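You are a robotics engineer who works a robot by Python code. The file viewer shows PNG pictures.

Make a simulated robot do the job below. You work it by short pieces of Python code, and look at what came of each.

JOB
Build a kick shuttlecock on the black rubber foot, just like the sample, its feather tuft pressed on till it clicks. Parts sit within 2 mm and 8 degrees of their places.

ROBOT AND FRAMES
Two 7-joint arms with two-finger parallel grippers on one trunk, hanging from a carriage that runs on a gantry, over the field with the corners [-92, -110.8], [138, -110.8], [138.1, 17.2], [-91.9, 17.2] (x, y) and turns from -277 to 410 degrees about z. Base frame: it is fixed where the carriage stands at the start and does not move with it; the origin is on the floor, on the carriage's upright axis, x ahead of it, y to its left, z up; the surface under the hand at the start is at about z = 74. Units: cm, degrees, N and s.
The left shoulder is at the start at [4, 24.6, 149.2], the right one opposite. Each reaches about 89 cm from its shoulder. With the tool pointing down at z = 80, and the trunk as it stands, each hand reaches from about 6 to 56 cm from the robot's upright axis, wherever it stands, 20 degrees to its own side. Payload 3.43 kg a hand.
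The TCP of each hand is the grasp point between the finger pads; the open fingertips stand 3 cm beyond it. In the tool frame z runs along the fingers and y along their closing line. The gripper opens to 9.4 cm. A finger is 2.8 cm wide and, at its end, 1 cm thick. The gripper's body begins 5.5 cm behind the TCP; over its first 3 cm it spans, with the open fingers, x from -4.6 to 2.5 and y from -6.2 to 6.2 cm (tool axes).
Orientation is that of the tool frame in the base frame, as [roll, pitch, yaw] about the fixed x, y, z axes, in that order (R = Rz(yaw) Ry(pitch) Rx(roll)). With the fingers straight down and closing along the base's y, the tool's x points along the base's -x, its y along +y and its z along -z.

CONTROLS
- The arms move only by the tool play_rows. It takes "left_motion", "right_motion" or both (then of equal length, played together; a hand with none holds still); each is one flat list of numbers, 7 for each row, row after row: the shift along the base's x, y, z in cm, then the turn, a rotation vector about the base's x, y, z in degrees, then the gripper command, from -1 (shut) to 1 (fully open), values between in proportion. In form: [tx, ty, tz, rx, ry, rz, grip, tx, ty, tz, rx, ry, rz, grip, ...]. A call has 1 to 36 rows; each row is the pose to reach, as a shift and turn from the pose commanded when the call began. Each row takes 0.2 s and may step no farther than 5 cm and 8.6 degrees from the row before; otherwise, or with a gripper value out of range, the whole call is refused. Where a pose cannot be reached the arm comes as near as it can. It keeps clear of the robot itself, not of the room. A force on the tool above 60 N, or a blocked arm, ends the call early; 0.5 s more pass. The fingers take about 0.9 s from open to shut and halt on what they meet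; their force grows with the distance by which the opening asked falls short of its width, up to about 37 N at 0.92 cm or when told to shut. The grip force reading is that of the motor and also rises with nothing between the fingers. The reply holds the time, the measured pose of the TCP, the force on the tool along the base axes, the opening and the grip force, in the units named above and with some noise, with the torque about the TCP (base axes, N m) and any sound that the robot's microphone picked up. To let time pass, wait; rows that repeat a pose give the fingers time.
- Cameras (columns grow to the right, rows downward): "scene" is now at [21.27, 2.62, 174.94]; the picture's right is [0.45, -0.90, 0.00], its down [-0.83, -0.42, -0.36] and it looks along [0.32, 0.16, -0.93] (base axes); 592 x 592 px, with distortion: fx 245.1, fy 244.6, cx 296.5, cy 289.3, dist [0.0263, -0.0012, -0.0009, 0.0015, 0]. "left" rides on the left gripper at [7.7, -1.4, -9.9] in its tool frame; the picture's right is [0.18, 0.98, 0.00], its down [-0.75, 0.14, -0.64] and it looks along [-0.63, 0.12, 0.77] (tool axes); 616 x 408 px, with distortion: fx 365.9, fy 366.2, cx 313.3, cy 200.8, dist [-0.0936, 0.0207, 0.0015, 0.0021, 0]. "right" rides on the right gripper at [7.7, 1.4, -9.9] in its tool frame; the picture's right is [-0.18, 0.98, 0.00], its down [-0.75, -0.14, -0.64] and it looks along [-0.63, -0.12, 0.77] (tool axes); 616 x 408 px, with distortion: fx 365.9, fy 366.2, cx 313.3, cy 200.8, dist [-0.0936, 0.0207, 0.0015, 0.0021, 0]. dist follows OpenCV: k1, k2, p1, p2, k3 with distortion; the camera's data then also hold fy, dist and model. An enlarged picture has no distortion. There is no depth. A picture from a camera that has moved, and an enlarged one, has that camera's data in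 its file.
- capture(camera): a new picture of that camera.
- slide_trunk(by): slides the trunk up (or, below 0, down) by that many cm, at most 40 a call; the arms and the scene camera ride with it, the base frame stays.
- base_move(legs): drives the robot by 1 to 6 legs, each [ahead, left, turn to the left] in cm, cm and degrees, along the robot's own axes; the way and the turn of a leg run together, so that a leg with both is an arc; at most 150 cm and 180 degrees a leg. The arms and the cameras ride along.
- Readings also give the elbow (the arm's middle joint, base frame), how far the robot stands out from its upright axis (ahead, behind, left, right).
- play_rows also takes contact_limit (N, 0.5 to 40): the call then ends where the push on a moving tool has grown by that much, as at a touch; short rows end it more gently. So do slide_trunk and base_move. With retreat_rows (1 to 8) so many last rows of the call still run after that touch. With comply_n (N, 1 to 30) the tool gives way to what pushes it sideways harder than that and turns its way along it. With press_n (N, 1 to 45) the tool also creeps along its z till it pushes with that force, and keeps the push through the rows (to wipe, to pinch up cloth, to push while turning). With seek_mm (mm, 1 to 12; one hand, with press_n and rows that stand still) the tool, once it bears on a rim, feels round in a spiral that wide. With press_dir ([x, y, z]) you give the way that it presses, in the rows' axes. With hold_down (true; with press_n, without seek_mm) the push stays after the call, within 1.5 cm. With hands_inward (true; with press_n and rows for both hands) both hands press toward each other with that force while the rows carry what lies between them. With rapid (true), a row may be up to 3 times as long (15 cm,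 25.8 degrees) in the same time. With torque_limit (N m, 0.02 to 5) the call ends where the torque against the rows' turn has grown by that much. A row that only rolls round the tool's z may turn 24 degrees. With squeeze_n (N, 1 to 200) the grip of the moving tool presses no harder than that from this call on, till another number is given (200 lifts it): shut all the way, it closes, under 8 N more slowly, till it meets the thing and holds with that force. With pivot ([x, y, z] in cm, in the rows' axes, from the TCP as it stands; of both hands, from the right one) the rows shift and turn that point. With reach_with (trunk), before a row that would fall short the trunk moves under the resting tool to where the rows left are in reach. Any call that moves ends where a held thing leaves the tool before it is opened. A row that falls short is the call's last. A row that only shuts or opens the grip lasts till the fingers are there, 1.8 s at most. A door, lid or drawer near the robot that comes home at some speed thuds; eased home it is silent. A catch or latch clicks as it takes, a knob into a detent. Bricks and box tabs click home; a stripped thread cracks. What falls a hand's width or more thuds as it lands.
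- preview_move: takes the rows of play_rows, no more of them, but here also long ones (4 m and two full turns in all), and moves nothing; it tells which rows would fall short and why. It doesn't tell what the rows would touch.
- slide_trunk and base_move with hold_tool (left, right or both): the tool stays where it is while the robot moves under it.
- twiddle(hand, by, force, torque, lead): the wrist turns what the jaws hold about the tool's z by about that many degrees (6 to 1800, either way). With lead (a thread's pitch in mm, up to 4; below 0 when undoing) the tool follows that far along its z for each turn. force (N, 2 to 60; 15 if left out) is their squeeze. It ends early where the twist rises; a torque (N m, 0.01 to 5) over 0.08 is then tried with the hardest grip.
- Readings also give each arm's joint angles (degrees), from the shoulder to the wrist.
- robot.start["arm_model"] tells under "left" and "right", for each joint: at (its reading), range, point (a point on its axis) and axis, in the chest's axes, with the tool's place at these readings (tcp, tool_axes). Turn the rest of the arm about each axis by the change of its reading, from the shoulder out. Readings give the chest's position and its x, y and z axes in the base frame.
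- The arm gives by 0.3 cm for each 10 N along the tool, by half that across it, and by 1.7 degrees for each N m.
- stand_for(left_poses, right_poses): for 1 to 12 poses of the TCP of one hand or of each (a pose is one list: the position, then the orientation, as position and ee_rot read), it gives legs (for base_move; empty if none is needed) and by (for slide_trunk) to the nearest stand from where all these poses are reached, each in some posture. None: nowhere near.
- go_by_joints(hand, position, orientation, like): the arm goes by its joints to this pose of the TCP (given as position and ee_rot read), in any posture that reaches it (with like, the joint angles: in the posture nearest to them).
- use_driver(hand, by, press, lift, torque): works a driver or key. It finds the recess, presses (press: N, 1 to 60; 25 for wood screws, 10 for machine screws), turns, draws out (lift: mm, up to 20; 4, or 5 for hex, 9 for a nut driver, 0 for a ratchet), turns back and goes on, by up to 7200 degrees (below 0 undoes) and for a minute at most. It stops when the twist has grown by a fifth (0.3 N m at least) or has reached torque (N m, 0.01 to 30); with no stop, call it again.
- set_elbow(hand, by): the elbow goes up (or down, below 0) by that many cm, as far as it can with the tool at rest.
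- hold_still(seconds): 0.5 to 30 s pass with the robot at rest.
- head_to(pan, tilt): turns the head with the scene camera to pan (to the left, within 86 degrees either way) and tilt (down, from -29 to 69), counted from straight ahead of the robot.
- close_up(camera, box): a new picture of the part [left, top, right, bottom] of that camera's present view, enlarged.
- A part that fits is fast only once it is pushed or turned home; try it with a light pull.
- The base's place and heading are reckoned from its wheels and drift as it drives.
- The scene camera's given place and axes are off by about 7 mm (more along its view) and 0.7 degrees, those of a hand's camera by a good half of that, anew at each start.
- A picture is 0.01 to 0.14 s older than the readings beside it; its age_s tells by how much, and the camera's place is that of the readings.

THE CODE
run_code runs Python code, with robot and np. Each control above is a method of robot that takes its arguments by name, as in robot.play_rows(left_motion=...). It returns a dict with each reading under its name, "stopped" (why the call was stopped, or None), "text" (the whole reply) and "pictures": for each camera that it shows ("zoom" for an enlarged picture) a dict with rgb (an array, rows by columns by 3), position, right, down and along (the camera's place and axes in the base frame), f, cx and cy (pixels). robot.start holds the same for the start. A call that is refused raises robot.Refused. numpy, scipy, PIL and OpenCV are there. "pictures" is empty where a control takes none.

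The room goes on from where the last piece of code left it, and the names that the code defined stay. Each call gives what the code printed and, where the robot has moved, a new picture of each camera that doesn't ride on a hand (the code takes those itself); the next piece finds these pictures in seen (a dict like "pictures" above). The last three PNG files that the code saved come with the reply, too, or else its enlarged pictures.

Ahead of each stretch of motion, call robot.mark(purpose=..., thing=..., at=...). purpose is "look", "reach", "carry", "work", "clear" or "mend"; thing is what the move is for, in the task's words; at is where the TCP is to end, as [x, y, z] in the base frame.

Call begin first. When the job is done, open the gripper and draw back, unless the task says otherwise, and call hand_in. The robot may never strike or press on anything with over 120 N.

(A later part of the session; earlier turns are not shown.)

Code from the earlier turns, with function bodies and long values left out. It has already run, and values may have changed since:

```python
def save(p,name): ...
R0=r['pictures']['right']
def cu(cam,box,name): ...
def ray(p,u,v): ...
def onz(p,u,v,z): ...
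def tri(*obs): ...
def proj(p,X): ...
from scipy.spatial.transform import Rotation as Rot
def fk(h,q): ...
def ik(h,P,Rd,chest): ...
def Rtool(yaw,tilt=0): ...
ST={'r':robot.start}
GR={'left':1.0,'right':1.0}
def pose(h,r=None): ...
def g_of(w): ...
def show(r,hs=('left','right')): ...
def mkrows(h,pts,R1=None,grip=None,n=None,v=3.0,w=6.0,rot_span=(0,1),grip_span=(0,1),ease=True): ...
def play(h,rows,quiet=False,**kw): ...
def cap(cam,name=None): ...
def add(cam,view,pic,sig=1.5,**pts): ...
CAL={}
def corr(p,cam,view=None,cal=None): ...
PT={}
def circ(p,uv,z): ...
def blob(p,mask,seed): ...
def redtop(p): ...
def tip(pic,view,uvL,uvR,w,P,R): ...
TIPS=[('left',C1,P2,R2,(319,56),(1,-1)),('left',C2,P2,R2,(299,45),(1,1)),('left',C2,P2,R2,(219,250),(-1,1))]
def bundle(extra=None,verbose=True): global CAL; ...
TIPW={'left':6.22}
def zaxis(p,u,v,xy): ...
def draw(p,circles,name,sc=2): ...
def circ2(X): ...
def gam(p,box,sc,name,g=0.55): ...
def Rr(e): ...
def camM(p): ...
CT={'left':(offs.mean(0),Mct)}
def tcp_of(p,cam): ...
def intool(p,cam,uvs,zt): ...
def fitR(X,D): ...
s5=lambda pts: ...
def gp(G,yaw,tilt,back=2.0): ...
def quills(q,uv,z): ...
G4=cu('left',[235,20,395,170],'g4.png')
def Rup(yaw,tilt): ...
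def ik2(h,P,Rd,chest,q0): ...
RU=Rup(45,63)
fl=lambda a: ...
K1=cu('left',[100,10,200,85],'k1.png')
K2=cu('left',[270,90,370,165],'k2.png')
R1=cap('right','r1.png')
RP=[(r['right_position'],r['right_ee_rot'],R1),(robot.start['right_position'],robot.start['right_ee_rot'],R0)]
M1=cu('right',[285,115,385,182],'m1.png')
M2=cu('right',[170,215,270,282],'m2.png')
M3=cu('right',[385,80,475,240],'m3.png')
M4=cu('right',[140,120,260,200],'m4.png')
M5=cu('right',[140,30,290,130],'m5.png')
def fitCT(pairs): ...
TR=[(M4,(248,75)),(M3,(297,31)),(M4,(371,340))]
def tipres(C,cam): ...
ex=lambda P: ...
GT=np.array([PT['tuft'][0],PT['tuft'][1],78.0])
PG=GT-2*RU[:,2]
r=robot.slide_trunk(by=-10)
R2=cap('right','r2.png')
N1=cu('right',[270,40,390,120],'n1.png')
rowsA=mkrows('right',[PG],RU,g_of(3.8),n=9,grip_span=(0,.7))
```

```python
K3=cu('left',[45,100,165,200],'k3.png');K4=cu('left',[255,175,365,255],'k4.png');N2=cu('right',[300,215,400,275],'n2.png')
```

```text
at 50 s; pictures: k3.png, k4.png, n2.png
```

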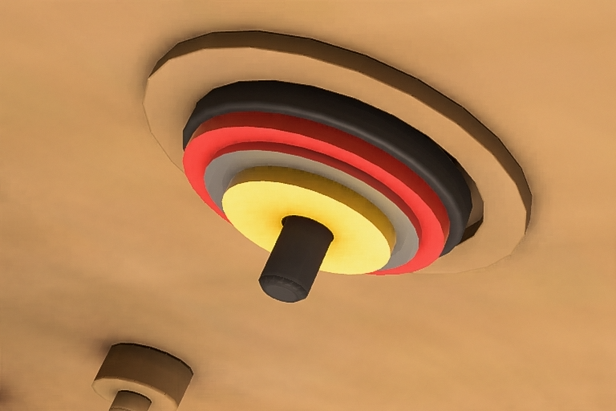

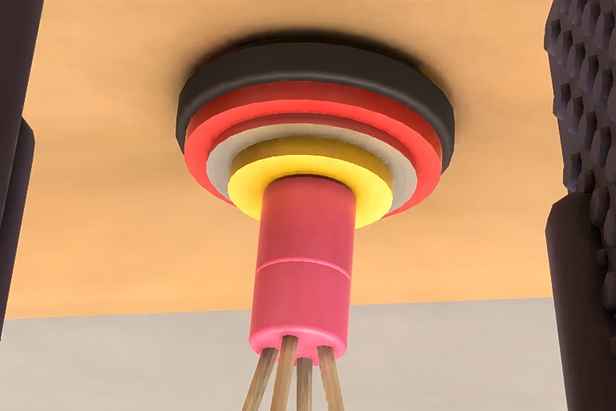

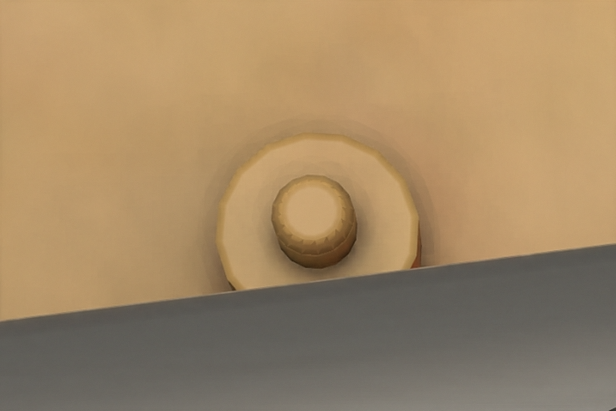

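```python
add('right','R2',N1,2,tuft=(193,77));add('right','R2',N2,2,red=(313,210))
add('left','La',K3,2,foot2=(282,294));add('left','La',K4,2.5,samp=(297,349))
bundle(ex,verbose=False);print({k:PT[k] for k in ('tuft','foot2','samp','red')},CAL['right'])
q=corr(N1,'right','R2');T=PT['tuft']
for z in (75.8,75.9,76.0): print(z,np.linalg.norm(onz(q,225,275,z)[:2]-T[:2]))
GT=np.array([T[0],T[1],78.0]);PG=GT-2*RU[:,2]
P=(tcp_of(R2,'right')[0]+pose('right')[0])/2;ST['r']=dict(ST['r'],right_position=list(P))
robot.mark(purpose='reach',thing='feather tuft',at=fl(PG))
r=play('right',mkrows('right',[PG],RU,g_of(3.6),n=10,grip_span=(0,.6)));print(PG,r['right_joint angles'])
R3=cap('right','r3.png');RP.append((r['right_position'],r['right_ee_rot'],R3))
N3=cu('right',[210,60,410,220],'n3.png');print(tcp_of(N3,'right')[0])
```

```text
{'tuft': array([54.627, 17.1  , 78.764]), 'foot2': array([41.048, 19.061, 78.189]), 'samp': array([51.703, 32.135, 79.608]), 'red': array([47.072,  8.107, 76.648])} [ 0.249  0.181 -0.06   0.164 -0.111  0.215]
75.8 0.5951630809501974
75.9 0.6748929364347566
76.0 0.7558086536837829
t 52.7 stopped: None
right [53.48, 16.03, 78.85] [179.7, -63.1, 45.1] F [0.2, 0.0, 0.4] T [0.01, -0.03, -0.01] w 3.63 gf 0.1
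  > right joints allow a turn about the tool's z of: [150.0, -110.0]
[53.367 15.84  78.908] [47.4, 9.1, -95.2, 73.1, 10.4, -24.9, -119.7]
[53.316 15.981 78.704]
at 53 s; pictures: scene, r3.png, n3.png
```

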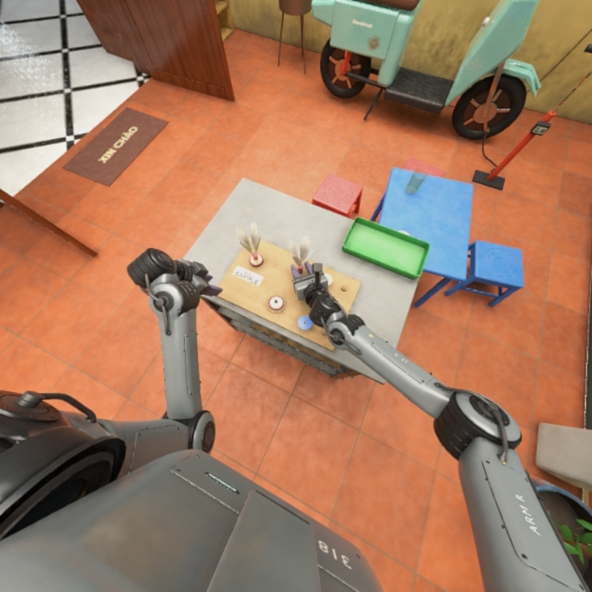

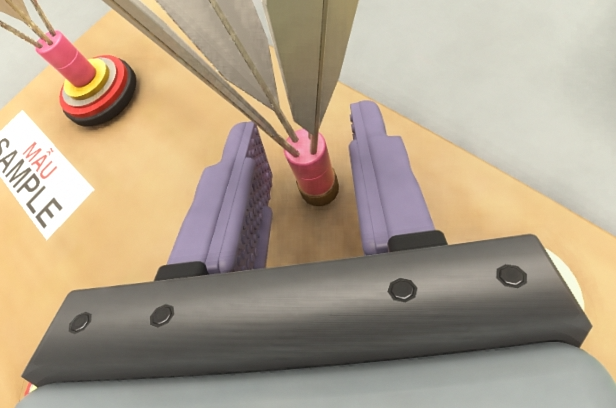

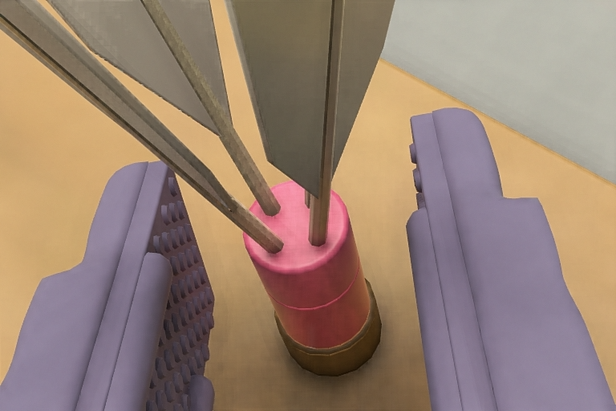

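```python
CT['right']=fitCT(RP)
add('right','R3',N3,2,tuft=(296,228));add('right','R3',R3,1,samp=(49,42))
bundle(ex,verbose=False);print({k:PT[k] for k in ('tuft','foot2','samp','red','cFR')},CAL['right'],CAL['R3']);print(tipres(CAL,'right'))
T=PT['tuft'];q=corr(N3,'right','R3')
def totool(p,cam,view,X):
    q1=corr(p,cam,view);q0=corr(p,cam);Xc=camM(q1).T@(np.array(X)-q1['position']);Xw=q0['position']+camM(q0)@Xc;P,R=tcp_of(p,cam);return R.T@(Xw-P)
for dz in (0,-.75,-2.8): print(dz,totool(N3,'right','R3',T+[0,0,dz]))
draw(q,[(T-[0,0,.08],1.58),(T-[0,0,1.4],1.58),(T-[0,0,2.8],1.58),(T-[0,0,3.8],1.8)],'o1.png')
```

```text
[[ 7.723  1.537 -9.878]
 [ 7.778  1.341 -9.913]
 [ 7.673  1.375 -9.969]
 [ 7.552  1.357 -9.964]]
{'tuft': array([54.619, 17.098, 78.788]), 'foot2': array([41.039, 19.068, 78.201]), 'samp': array([51.704, 32.136, 79.59 ]), 'red': array([47.076,  8.105, 76.663]), 'cFR': array([59.91 , -2.883, 75.001])} [ 0.295  0.079 -0.114  0.004 -0.198  0.23 ] [ 0.021 -0.029 -0.016  0.016  0.001  0.007]
[[ 1.416 -4.817  3.   ]
 [ 1.415  4.761  3.   ]
 [-1.363  4.775  3.   ]]
0 [0.75  0.064 1.444]
-0.75 [0.081 0.061 1.784]
-2.8 [-1.747  0.055  2.712]
at 53 s; pictures: o1.png
```

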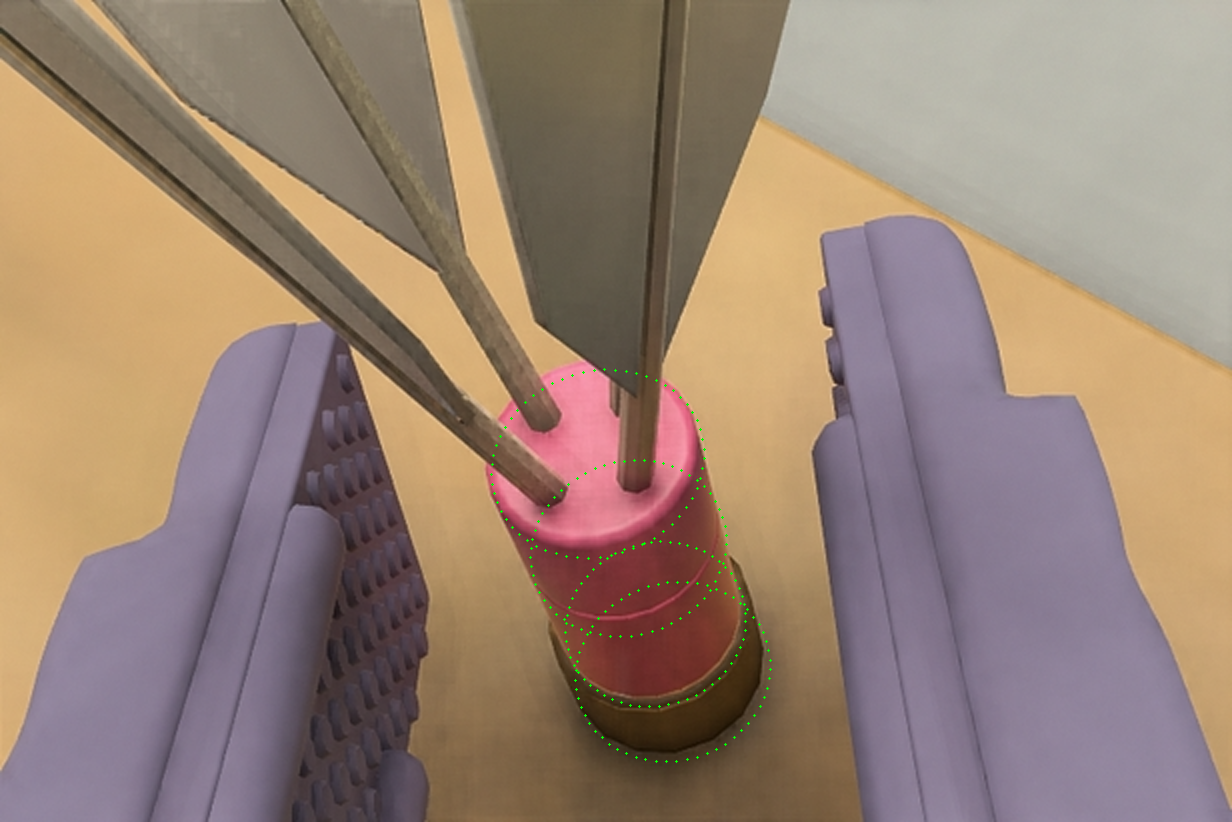

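```python
d=[-0.02,-0.09,0.38]
r=play('right',[[*d,0,0,0,g_of(2.6)],[*d,0,0,0,-1]],squeeze_n=37)
N4=cu('right',[210,60,410,220],'n4.png');print(tcp_of(N4,'right')[0]);RP.append((r['right_position'],r['right_ee_rot'],N4))
N5=cu('scene',[275,225,335,305],'n5.png')
```

```text
t 53.6 stopped: None
right [53.46, 15.87, 79.04] [-179.9, -62.6, 44.8] F [-0.4, 0.1, 0.9] T [-0.01, -0.01, 0.0] w 1.52 gf 37.0
  > right joints allow a turn about the tool's z of: [160.0, -110.0]
[53.41  15.786 79.252]
at 54 s; pictures: scene, n4.png, n5.png
```

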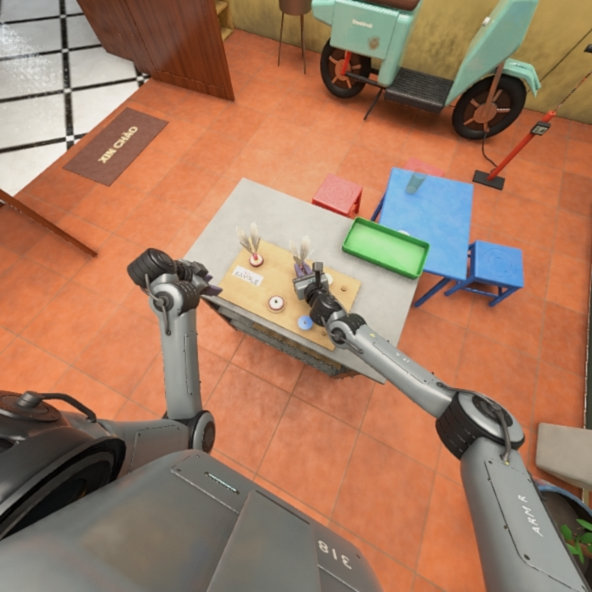

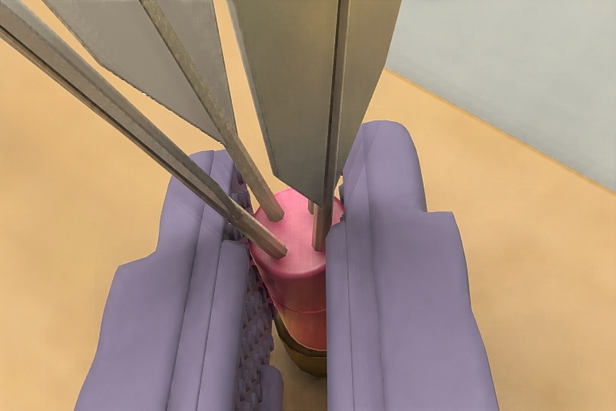

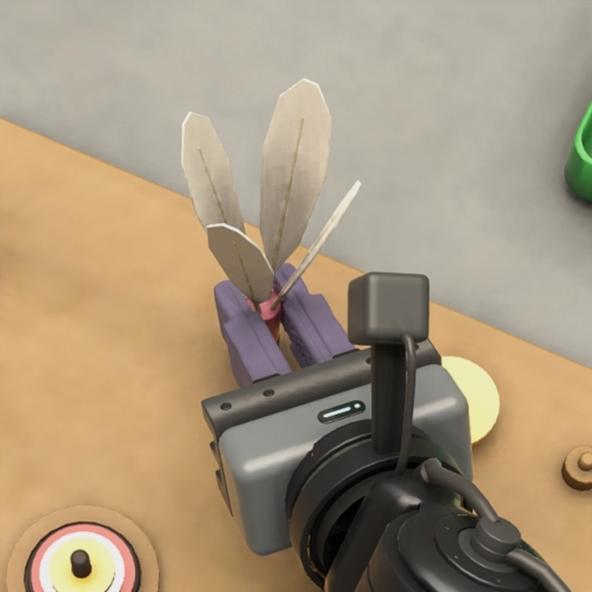

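```python
P=np.array([53.43,15.84,79.16]);ST['r']=dict(ST['r'],right_position=list(P))
dl=np.r_[(PT['foot2']-PT['tuft'])[:2],2.6];tgt=P+dl;print(dl,tgt)
robot.mark(purpose='carry',thing='feather tuft',at=fl(tgt))
rows=mkrows('right',[P+[0,0,3.6],tgt+[0,0,1.0],tgt+[0,0,.25]],n=13)
rows=np.vstack([[[0,0,0.3,0,0,0,-1],[0,0,0.8,0,0,0,-1],[0,0,1.4,0,0,0,-1]],rows[2:],[[*dl,0,0,0,-1]]]);print(rows[:6,:3])
pv=robot.preview_move(right_motion=fl(rows))['text'];print(pv)
if 'every row' in pv:
    r=play('right',rows);print(r['right_joint angles'])
    N6=cu('right',[210,90,410,290],'n6.png');print(tcp_of(N6,'right')[0]);RP.append((r['right_position'],r['right_ee_rot'],N6))
    K5=cu('left',[45,120,165,220],'k5.png');Lb=cap('left','lb.png');print(K5['position'],K3['position'])
```

```text
[-13.58   1.97   2.6 ] [39.85 17.81 81.76]
[[ 0.     0.     0.3  ]
 [ 0.     0.     0.8  ]
 [ 0.     0.     1.4  ]
 [-0.394  0.057  2.84 ]
 [-1.64   0.238  3.439]
 [-3.191  0.463  3.564]]
every row is in reach
t 56.9 stopped: None
right [39.71, 17.78, 81.9] [-179.9, -62.7, 44.8] F [0.3, 0.4, 1.1] T [0.01, -0.02, -0.02] w 1.51 gf 37.2
  > right joints allow a turn about the tool's z of: [190.0, -110.0]
[43.9, 11.8, -104.4, 95.2, 26.3, -43.2, -130.1]
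[39.813 17.752 81.816]
[24.96 40.04 91.56] [24.99 40.03 91.6 ]
at 57 s; pictures: scene, n6.png, k5.png, lb.png
```

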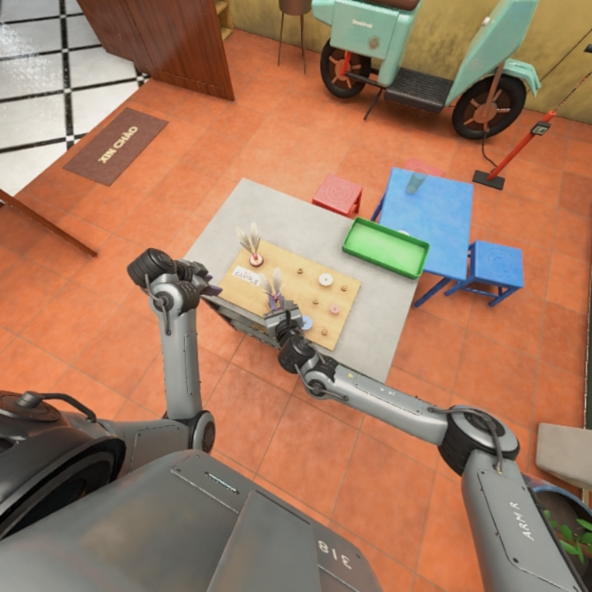

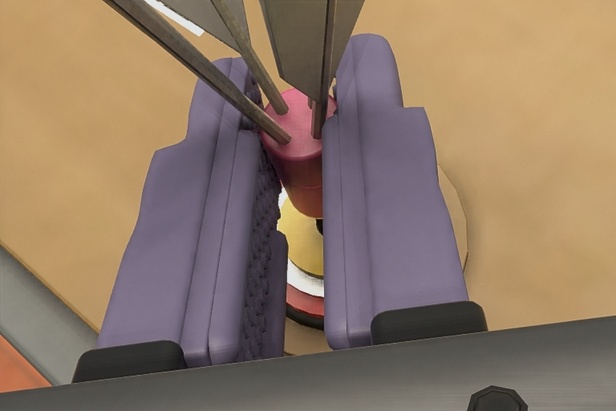

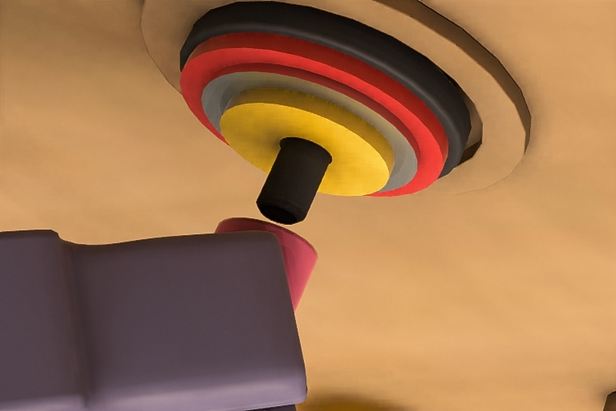

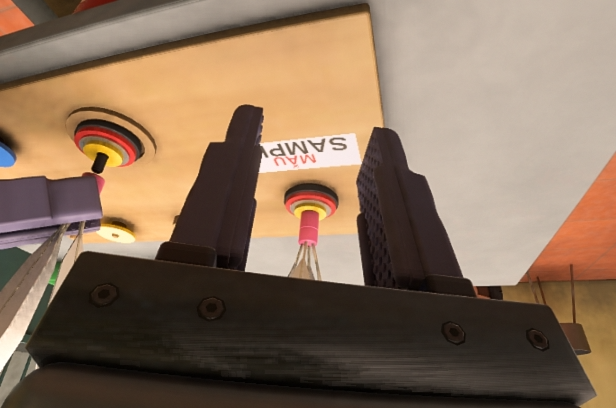

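```python
K6=cu('left',[60,140,135,200],'k6.png');N7=cu('right',[270,150,360,240],'n7.png')
F=PT['foot2']
qL=corr(K6,'left','La');qR=corr(N7,'right')
draw(qL,[(F-[0,0,.11],.8),(F-[0,0,1.2],.8),(F+[0,0,.5],1.58),(F-[0,0,1.2],2.8)],'o1.png')
draw(qR,[(F-[0,0,1.2],.9),(F+[0,0,.5],1.58),(F-[0,0,1.2],2.8),(F-[0,0,1.6],3.6),(F-[0,0,1.8],4.4)],'o2.png')
```

```text
at 57 s; pictures: n7.png, o1.png, o2.png
```

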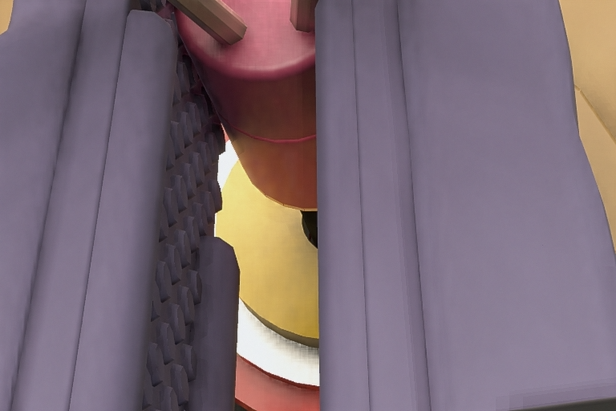

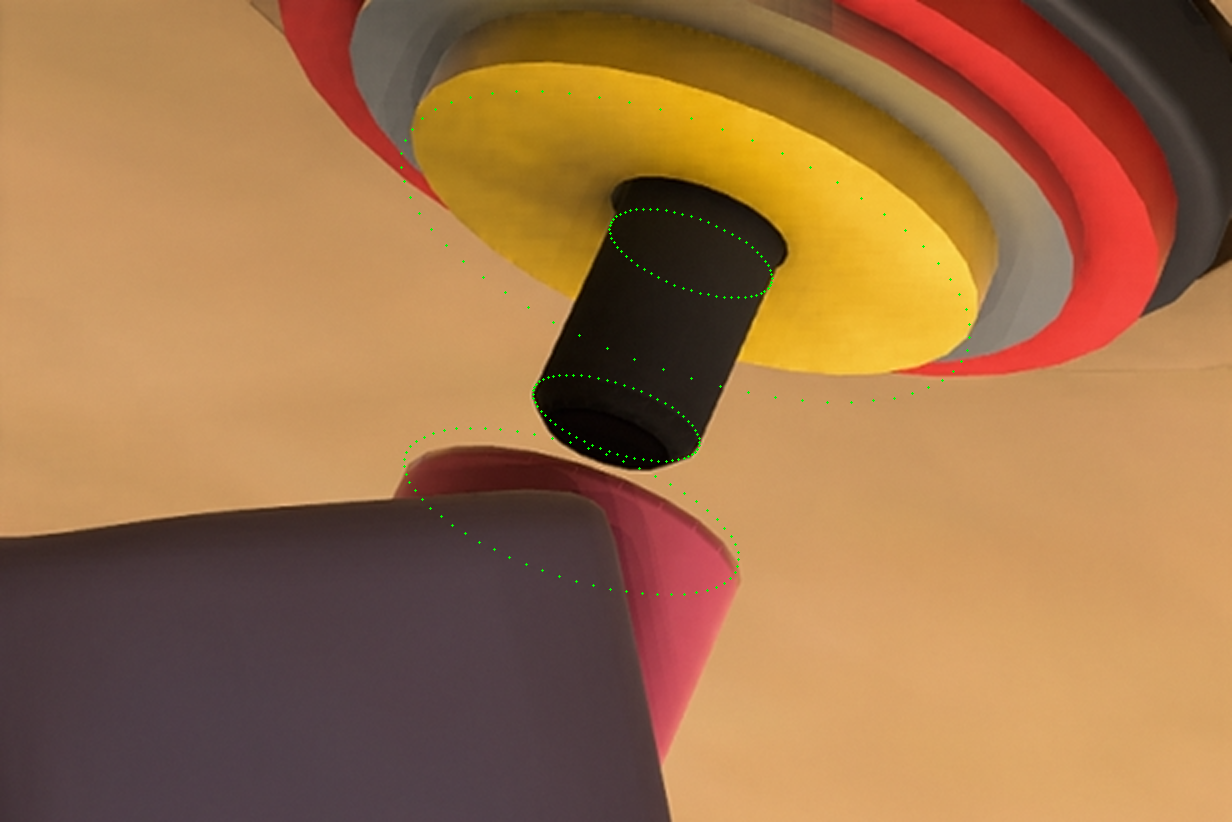

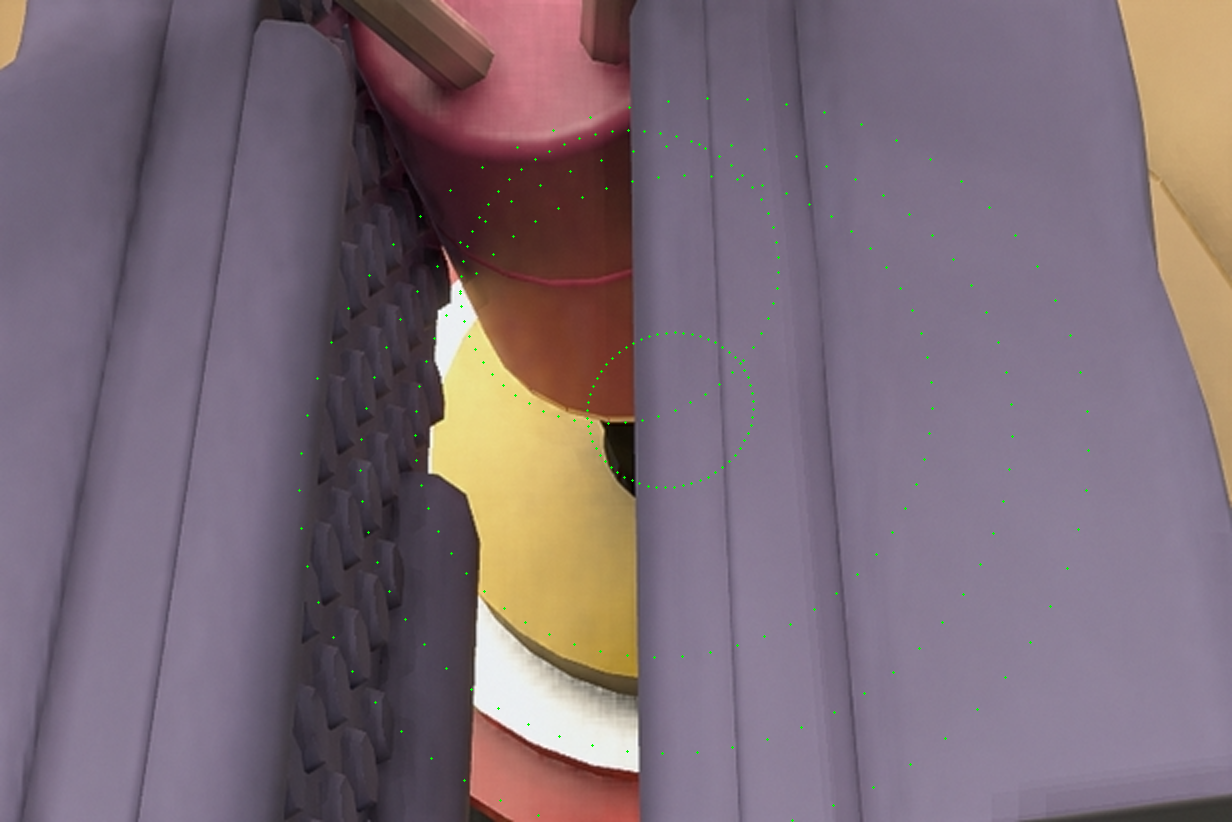

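```python
robot.mark(purpose='carry',thing='feather tuft',at=[39.78,17.77,79.9])
zs=[.25,.5,.7,.9,1.15,1.4,1.6,1.8,1.95]
r=play('right',[[0,0,-z,0,0,0,-1] for z in zs],contact_limit=8)
K7=cu('left',[60,125,135,185],'k7.png');N8=cu('right',[210,90,410,290],'n8.png');print(tcp_of(N8,'right')[0])
```

```text
t 59.1 stopped: None
right [39.88, 17.82, 80.05] [-179.8, -62.9, 44.7] F [0.2, -1.7, 3.9] T [-0.05, -0.01, 0.03] w 1.51 gf 37.2
  > right joints allow a turn about the tool's z of: [200.0, -100.0]
  > heard: snap
[39.67  17.751 79.993]
at 59 s; pictures: scene, k7.png, n8.png
```

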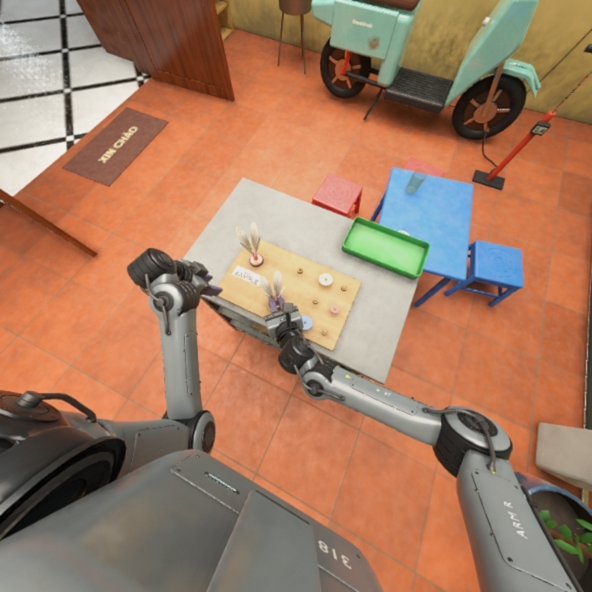

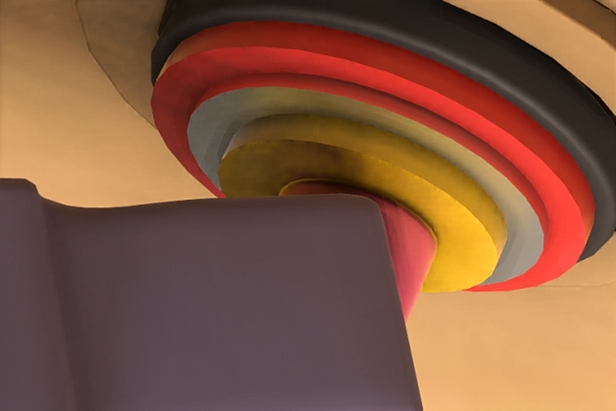

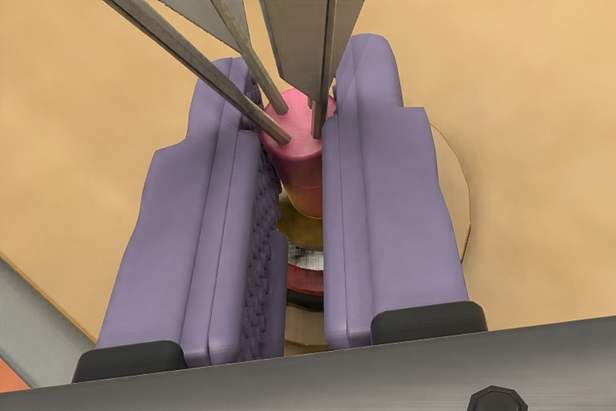

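```python
robot.mark(purpose='work',thing='feather tuft',at=[39.78,17.78,79.9])
r=play('right',[[0,0,0,0,0,0,-1]]*3,press_n=14,press_dir=[0,0,-1])
K8=cu('left',[45,100,165,200],'k8.png');N9=cu('right',[210,90,410,290],'n9.png');print(tcp_of(N9,'right')[0])
```

```text
t 59.9 stopped: None
right [39.89, 17.84, 80.03] [-179.7, -63.2, 44.6] F [-2.2, -2.7, 14.5] T [-0.1, -0.07, 0.0] w 1.51 gf 37.1
  > right joints allow a turn about the tool's z of: [200.0, -100.0]
[39.91  17.843 79.826]
at 60 s; pictures: scene, k8.png, n9.png
```

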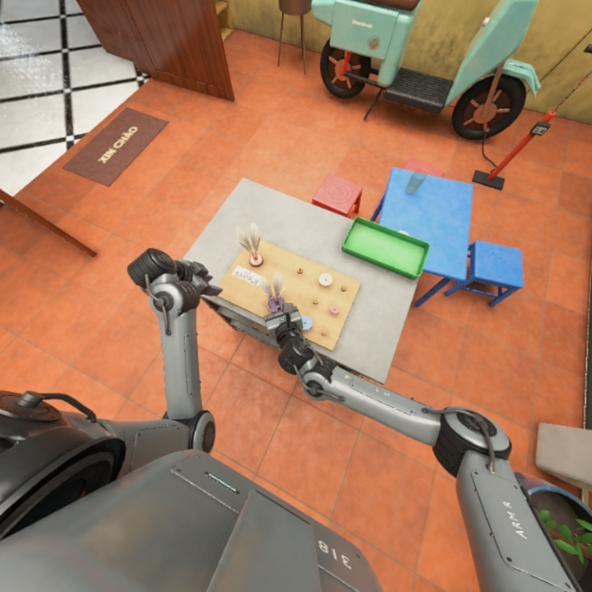

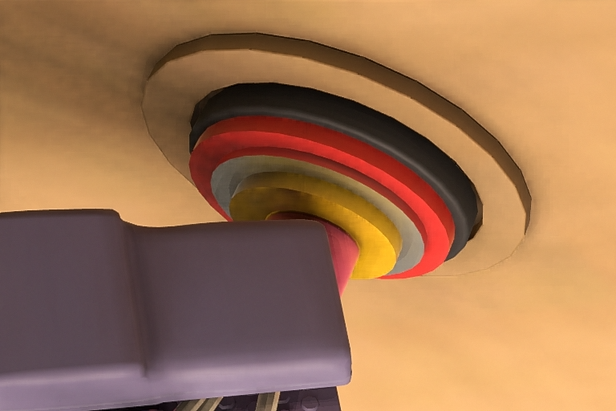

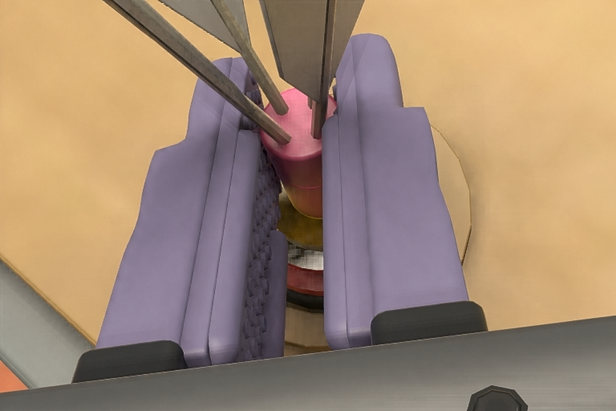

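```python
robot.mark(purpose='work',thing='feather tuft',at=[39.85,17.8,80.3])
r=play('right',[[0,0,.25,0,0,0,-1],[0,0,.48,0,0,0,-1],[0,0,.58,0,0,0,-1]])
K9=cu('left',[45,100,165,200],'k9.png');N10=cu('right',[210,90,410,290],'n10.png');print(tcp_of(N10,'right')[0])
```

```text
t 60.6 stopped: None
right [39.84, 17.82, 79.92] [-179.9, -63.0, 44.6] F [0.2, -0.2, 1.6] T [-0.01, -0.02, -0.01] w 1.51 gf 37.0
  > right joints allow a turn about the tool's z of: [190.0, -100.0]
[39.869 17.906 79.933]
at 61 s; pictures: scene, k9.png, n10.png
```

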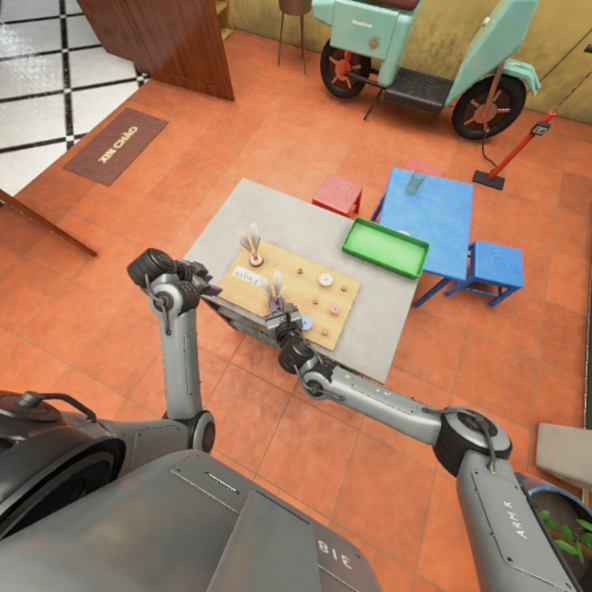

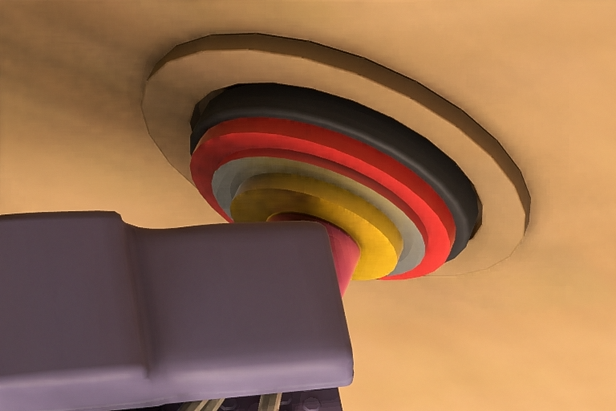

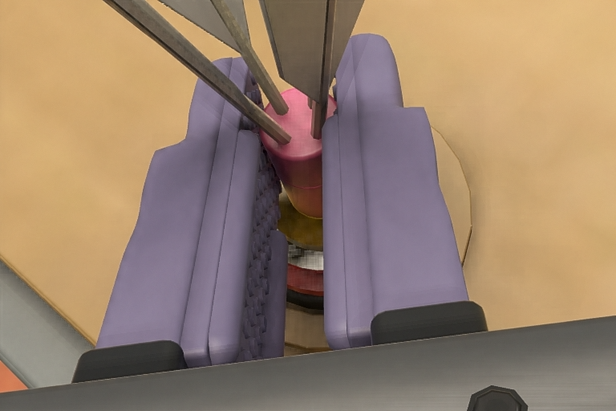

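```python
r=play('right',[[0,0,.18,0,0,0,-1],[0,0,.35,0,0,0,-1]])
K10=cu('left',[45,100,165,200],'k10.png');N11=cu('right',[210,90,410,290],'n11.png');print(tcp_of(N11,'right')[0])
```

```text
t 61.3 stopped: None
right [39.81, 17.93, 80.2] [-179.8, -62.9, 44.7] F [-0.2, -0.9, -0.6] T [-0.03, 0.03, -0.02] w 1.51 gf 37.0
  > right joints allow a turn about the tool's z of: [190.0, -100.0]
[39.788 17.799 80.256]
at 61 s; pictures: scene, k10.png, n11.png
```

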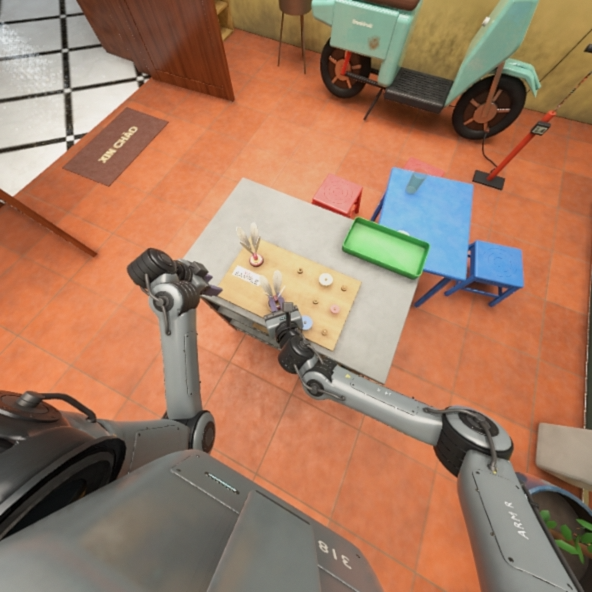

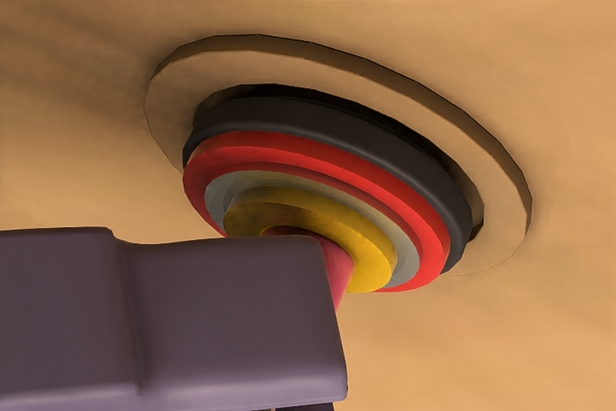

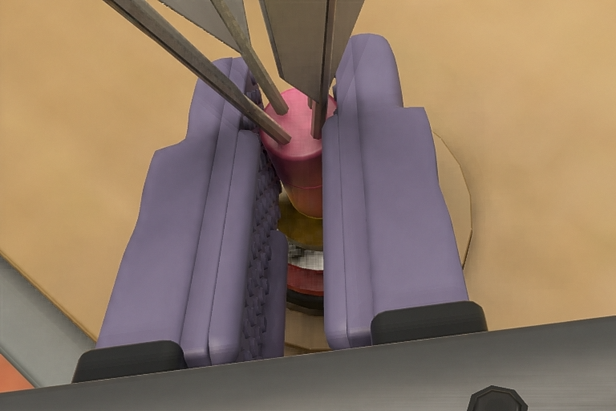

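```python
robot.mark(purpose='carry',thing='shuttlecock',at=[39.82,17.84,79.9])
r=play('right',[[0,0,-.18,0,0,0,-1],[0,0,-.32,0,0,0,-1],[0,0,-.4,0,0,0,-1]],contact_limit=5)
K11=cu('left',[45,100,165,200],'k11.png')
P,R=pose('right');back=P-11*R[:,2]+[0,0,1.5]
rowsB=np.vstack([[[0,0,0,0,0,0,g_of(3.6)]],]);GR['right']=g_of(3.6)
rowsB=np.vstack([rowsB,mkrows('right',[back],None,1.0,n=8,grip_span=(.3,1))]);GR['right']=-1
print(back,robot.preview_move(right_motion=fl(rowsB))['text'])
```

```text
t 62.3 stopped: None
right [39.89, 17.83, 79.89] [-179.9, -62.9, 44.7] F [-0.2, -1.0, 3.3] T [0.01, 0.01, -0.01] w 1.51 gf 36.9
  > right joints allow a turn about the tool's z of: [190.0, -100.0]
[32.943 10.928 86.401] every row is in reach
at 62 s; pictures: scene, k11.png
```

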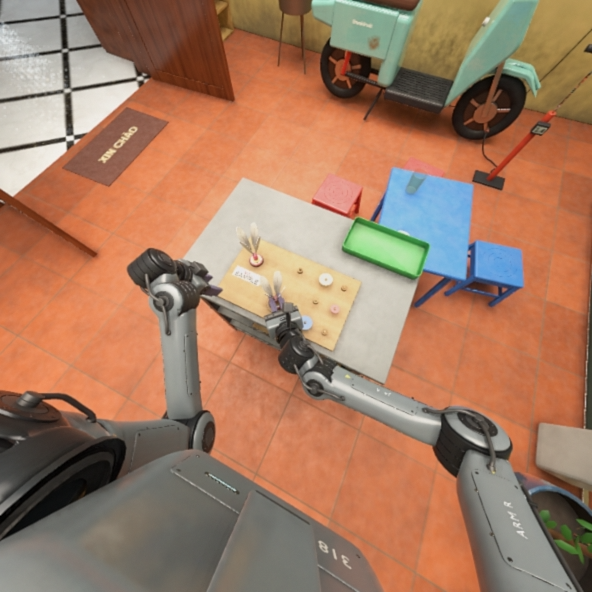

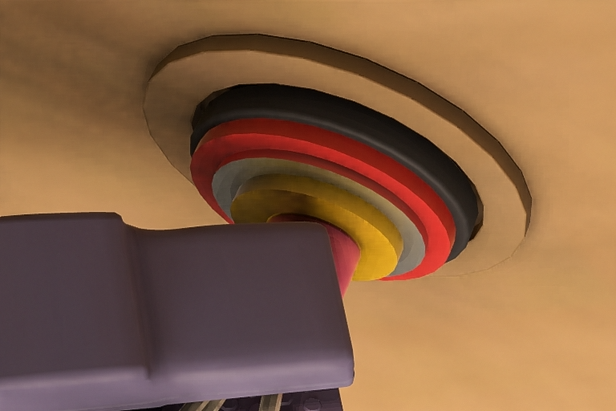

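```python
robot.mark(purpose='clear',thing='shuttlecock',at=fl(back))
r=play('right',rowsB)
K12=cu('left',[30,105,165,215],'k12.png');K13=cu('left',[245,170,380,265],'k13.png');S9=cu('scene',[215,215,365,355],'s9.png')
```

```text
t 65.2 stopped: None
right [32.71, 10.93, 86.41] [-179.7, -62.6, 44.4] F [-0.6, 0.0, 1.1] T [0.0, 0.01, 0.0] w 9.41 gf 0.0
  > right joints allow a turn about the tool's z of: [340.0, -60.0]
at 65 s; pictures: scene, k12.png, k13.png, s9.png
```

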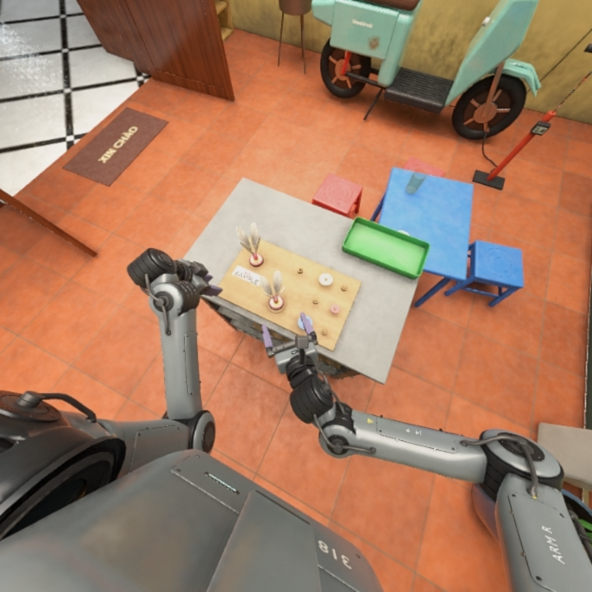

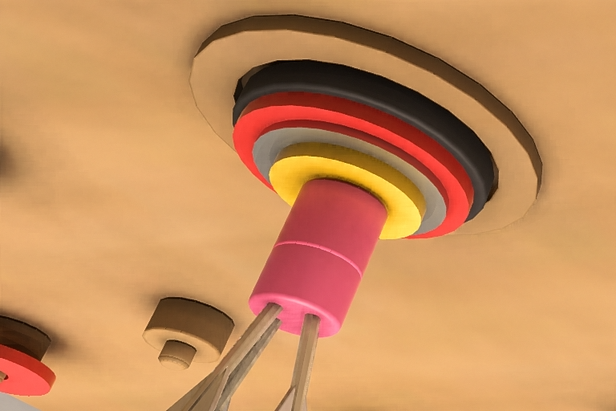

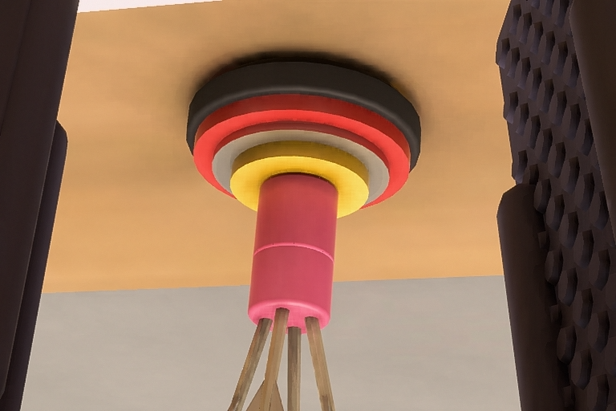

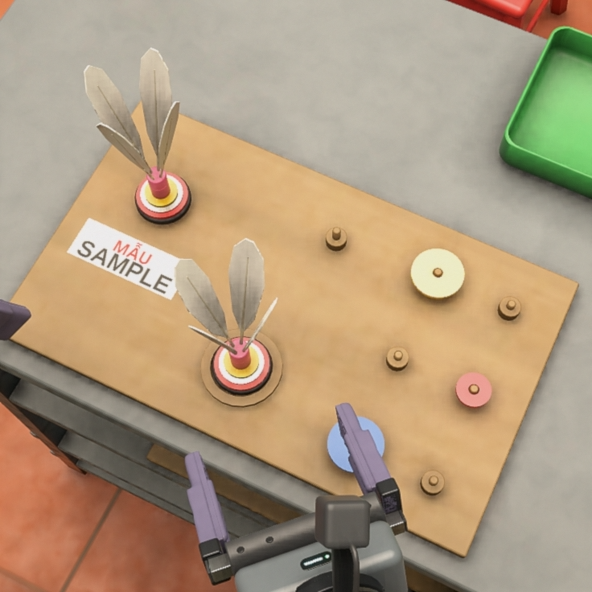

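```python
N12=cu('right',[255,15,375,135],'n12.png')
```

```text
at 65 s; pictures: n12.png
```

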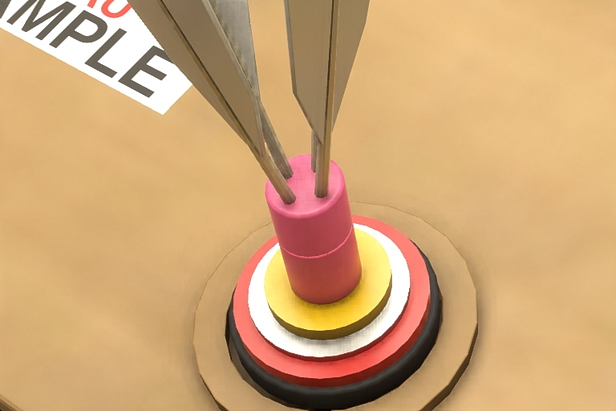

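```python
qL=corr(K12,'left','La');qR=corr(N12,'right')
top,e=tri((qL,293,314),(qR,305,186));yc,e2=tri((qL,347,191),(qR,328,277))
print('mine: top',top,e,'yellow',yc,e2,'sample top',PT['samp'],zaxis(corr(K13,'left','La'),289,316,PT['samp']),zaxis(corr(K13,'left','La'),300,188,PT['samp']))
```

```text
mine: top [41.11  19.117 79.554] [0.163, 0.163] yellow [41.119 19.144 76.655] [0.219, 0.219] sample top [51.704 32.136 79.59 ] (np.float64(79.35126722500168), np.float64(0.10176727890401761)) (np.float64(76.54996611588977), np.float64(0.09716065390978787))
at 65 s; pictures: none, as the robot has not moved
```

Request:
hand_in()

```text
Handed in.
```

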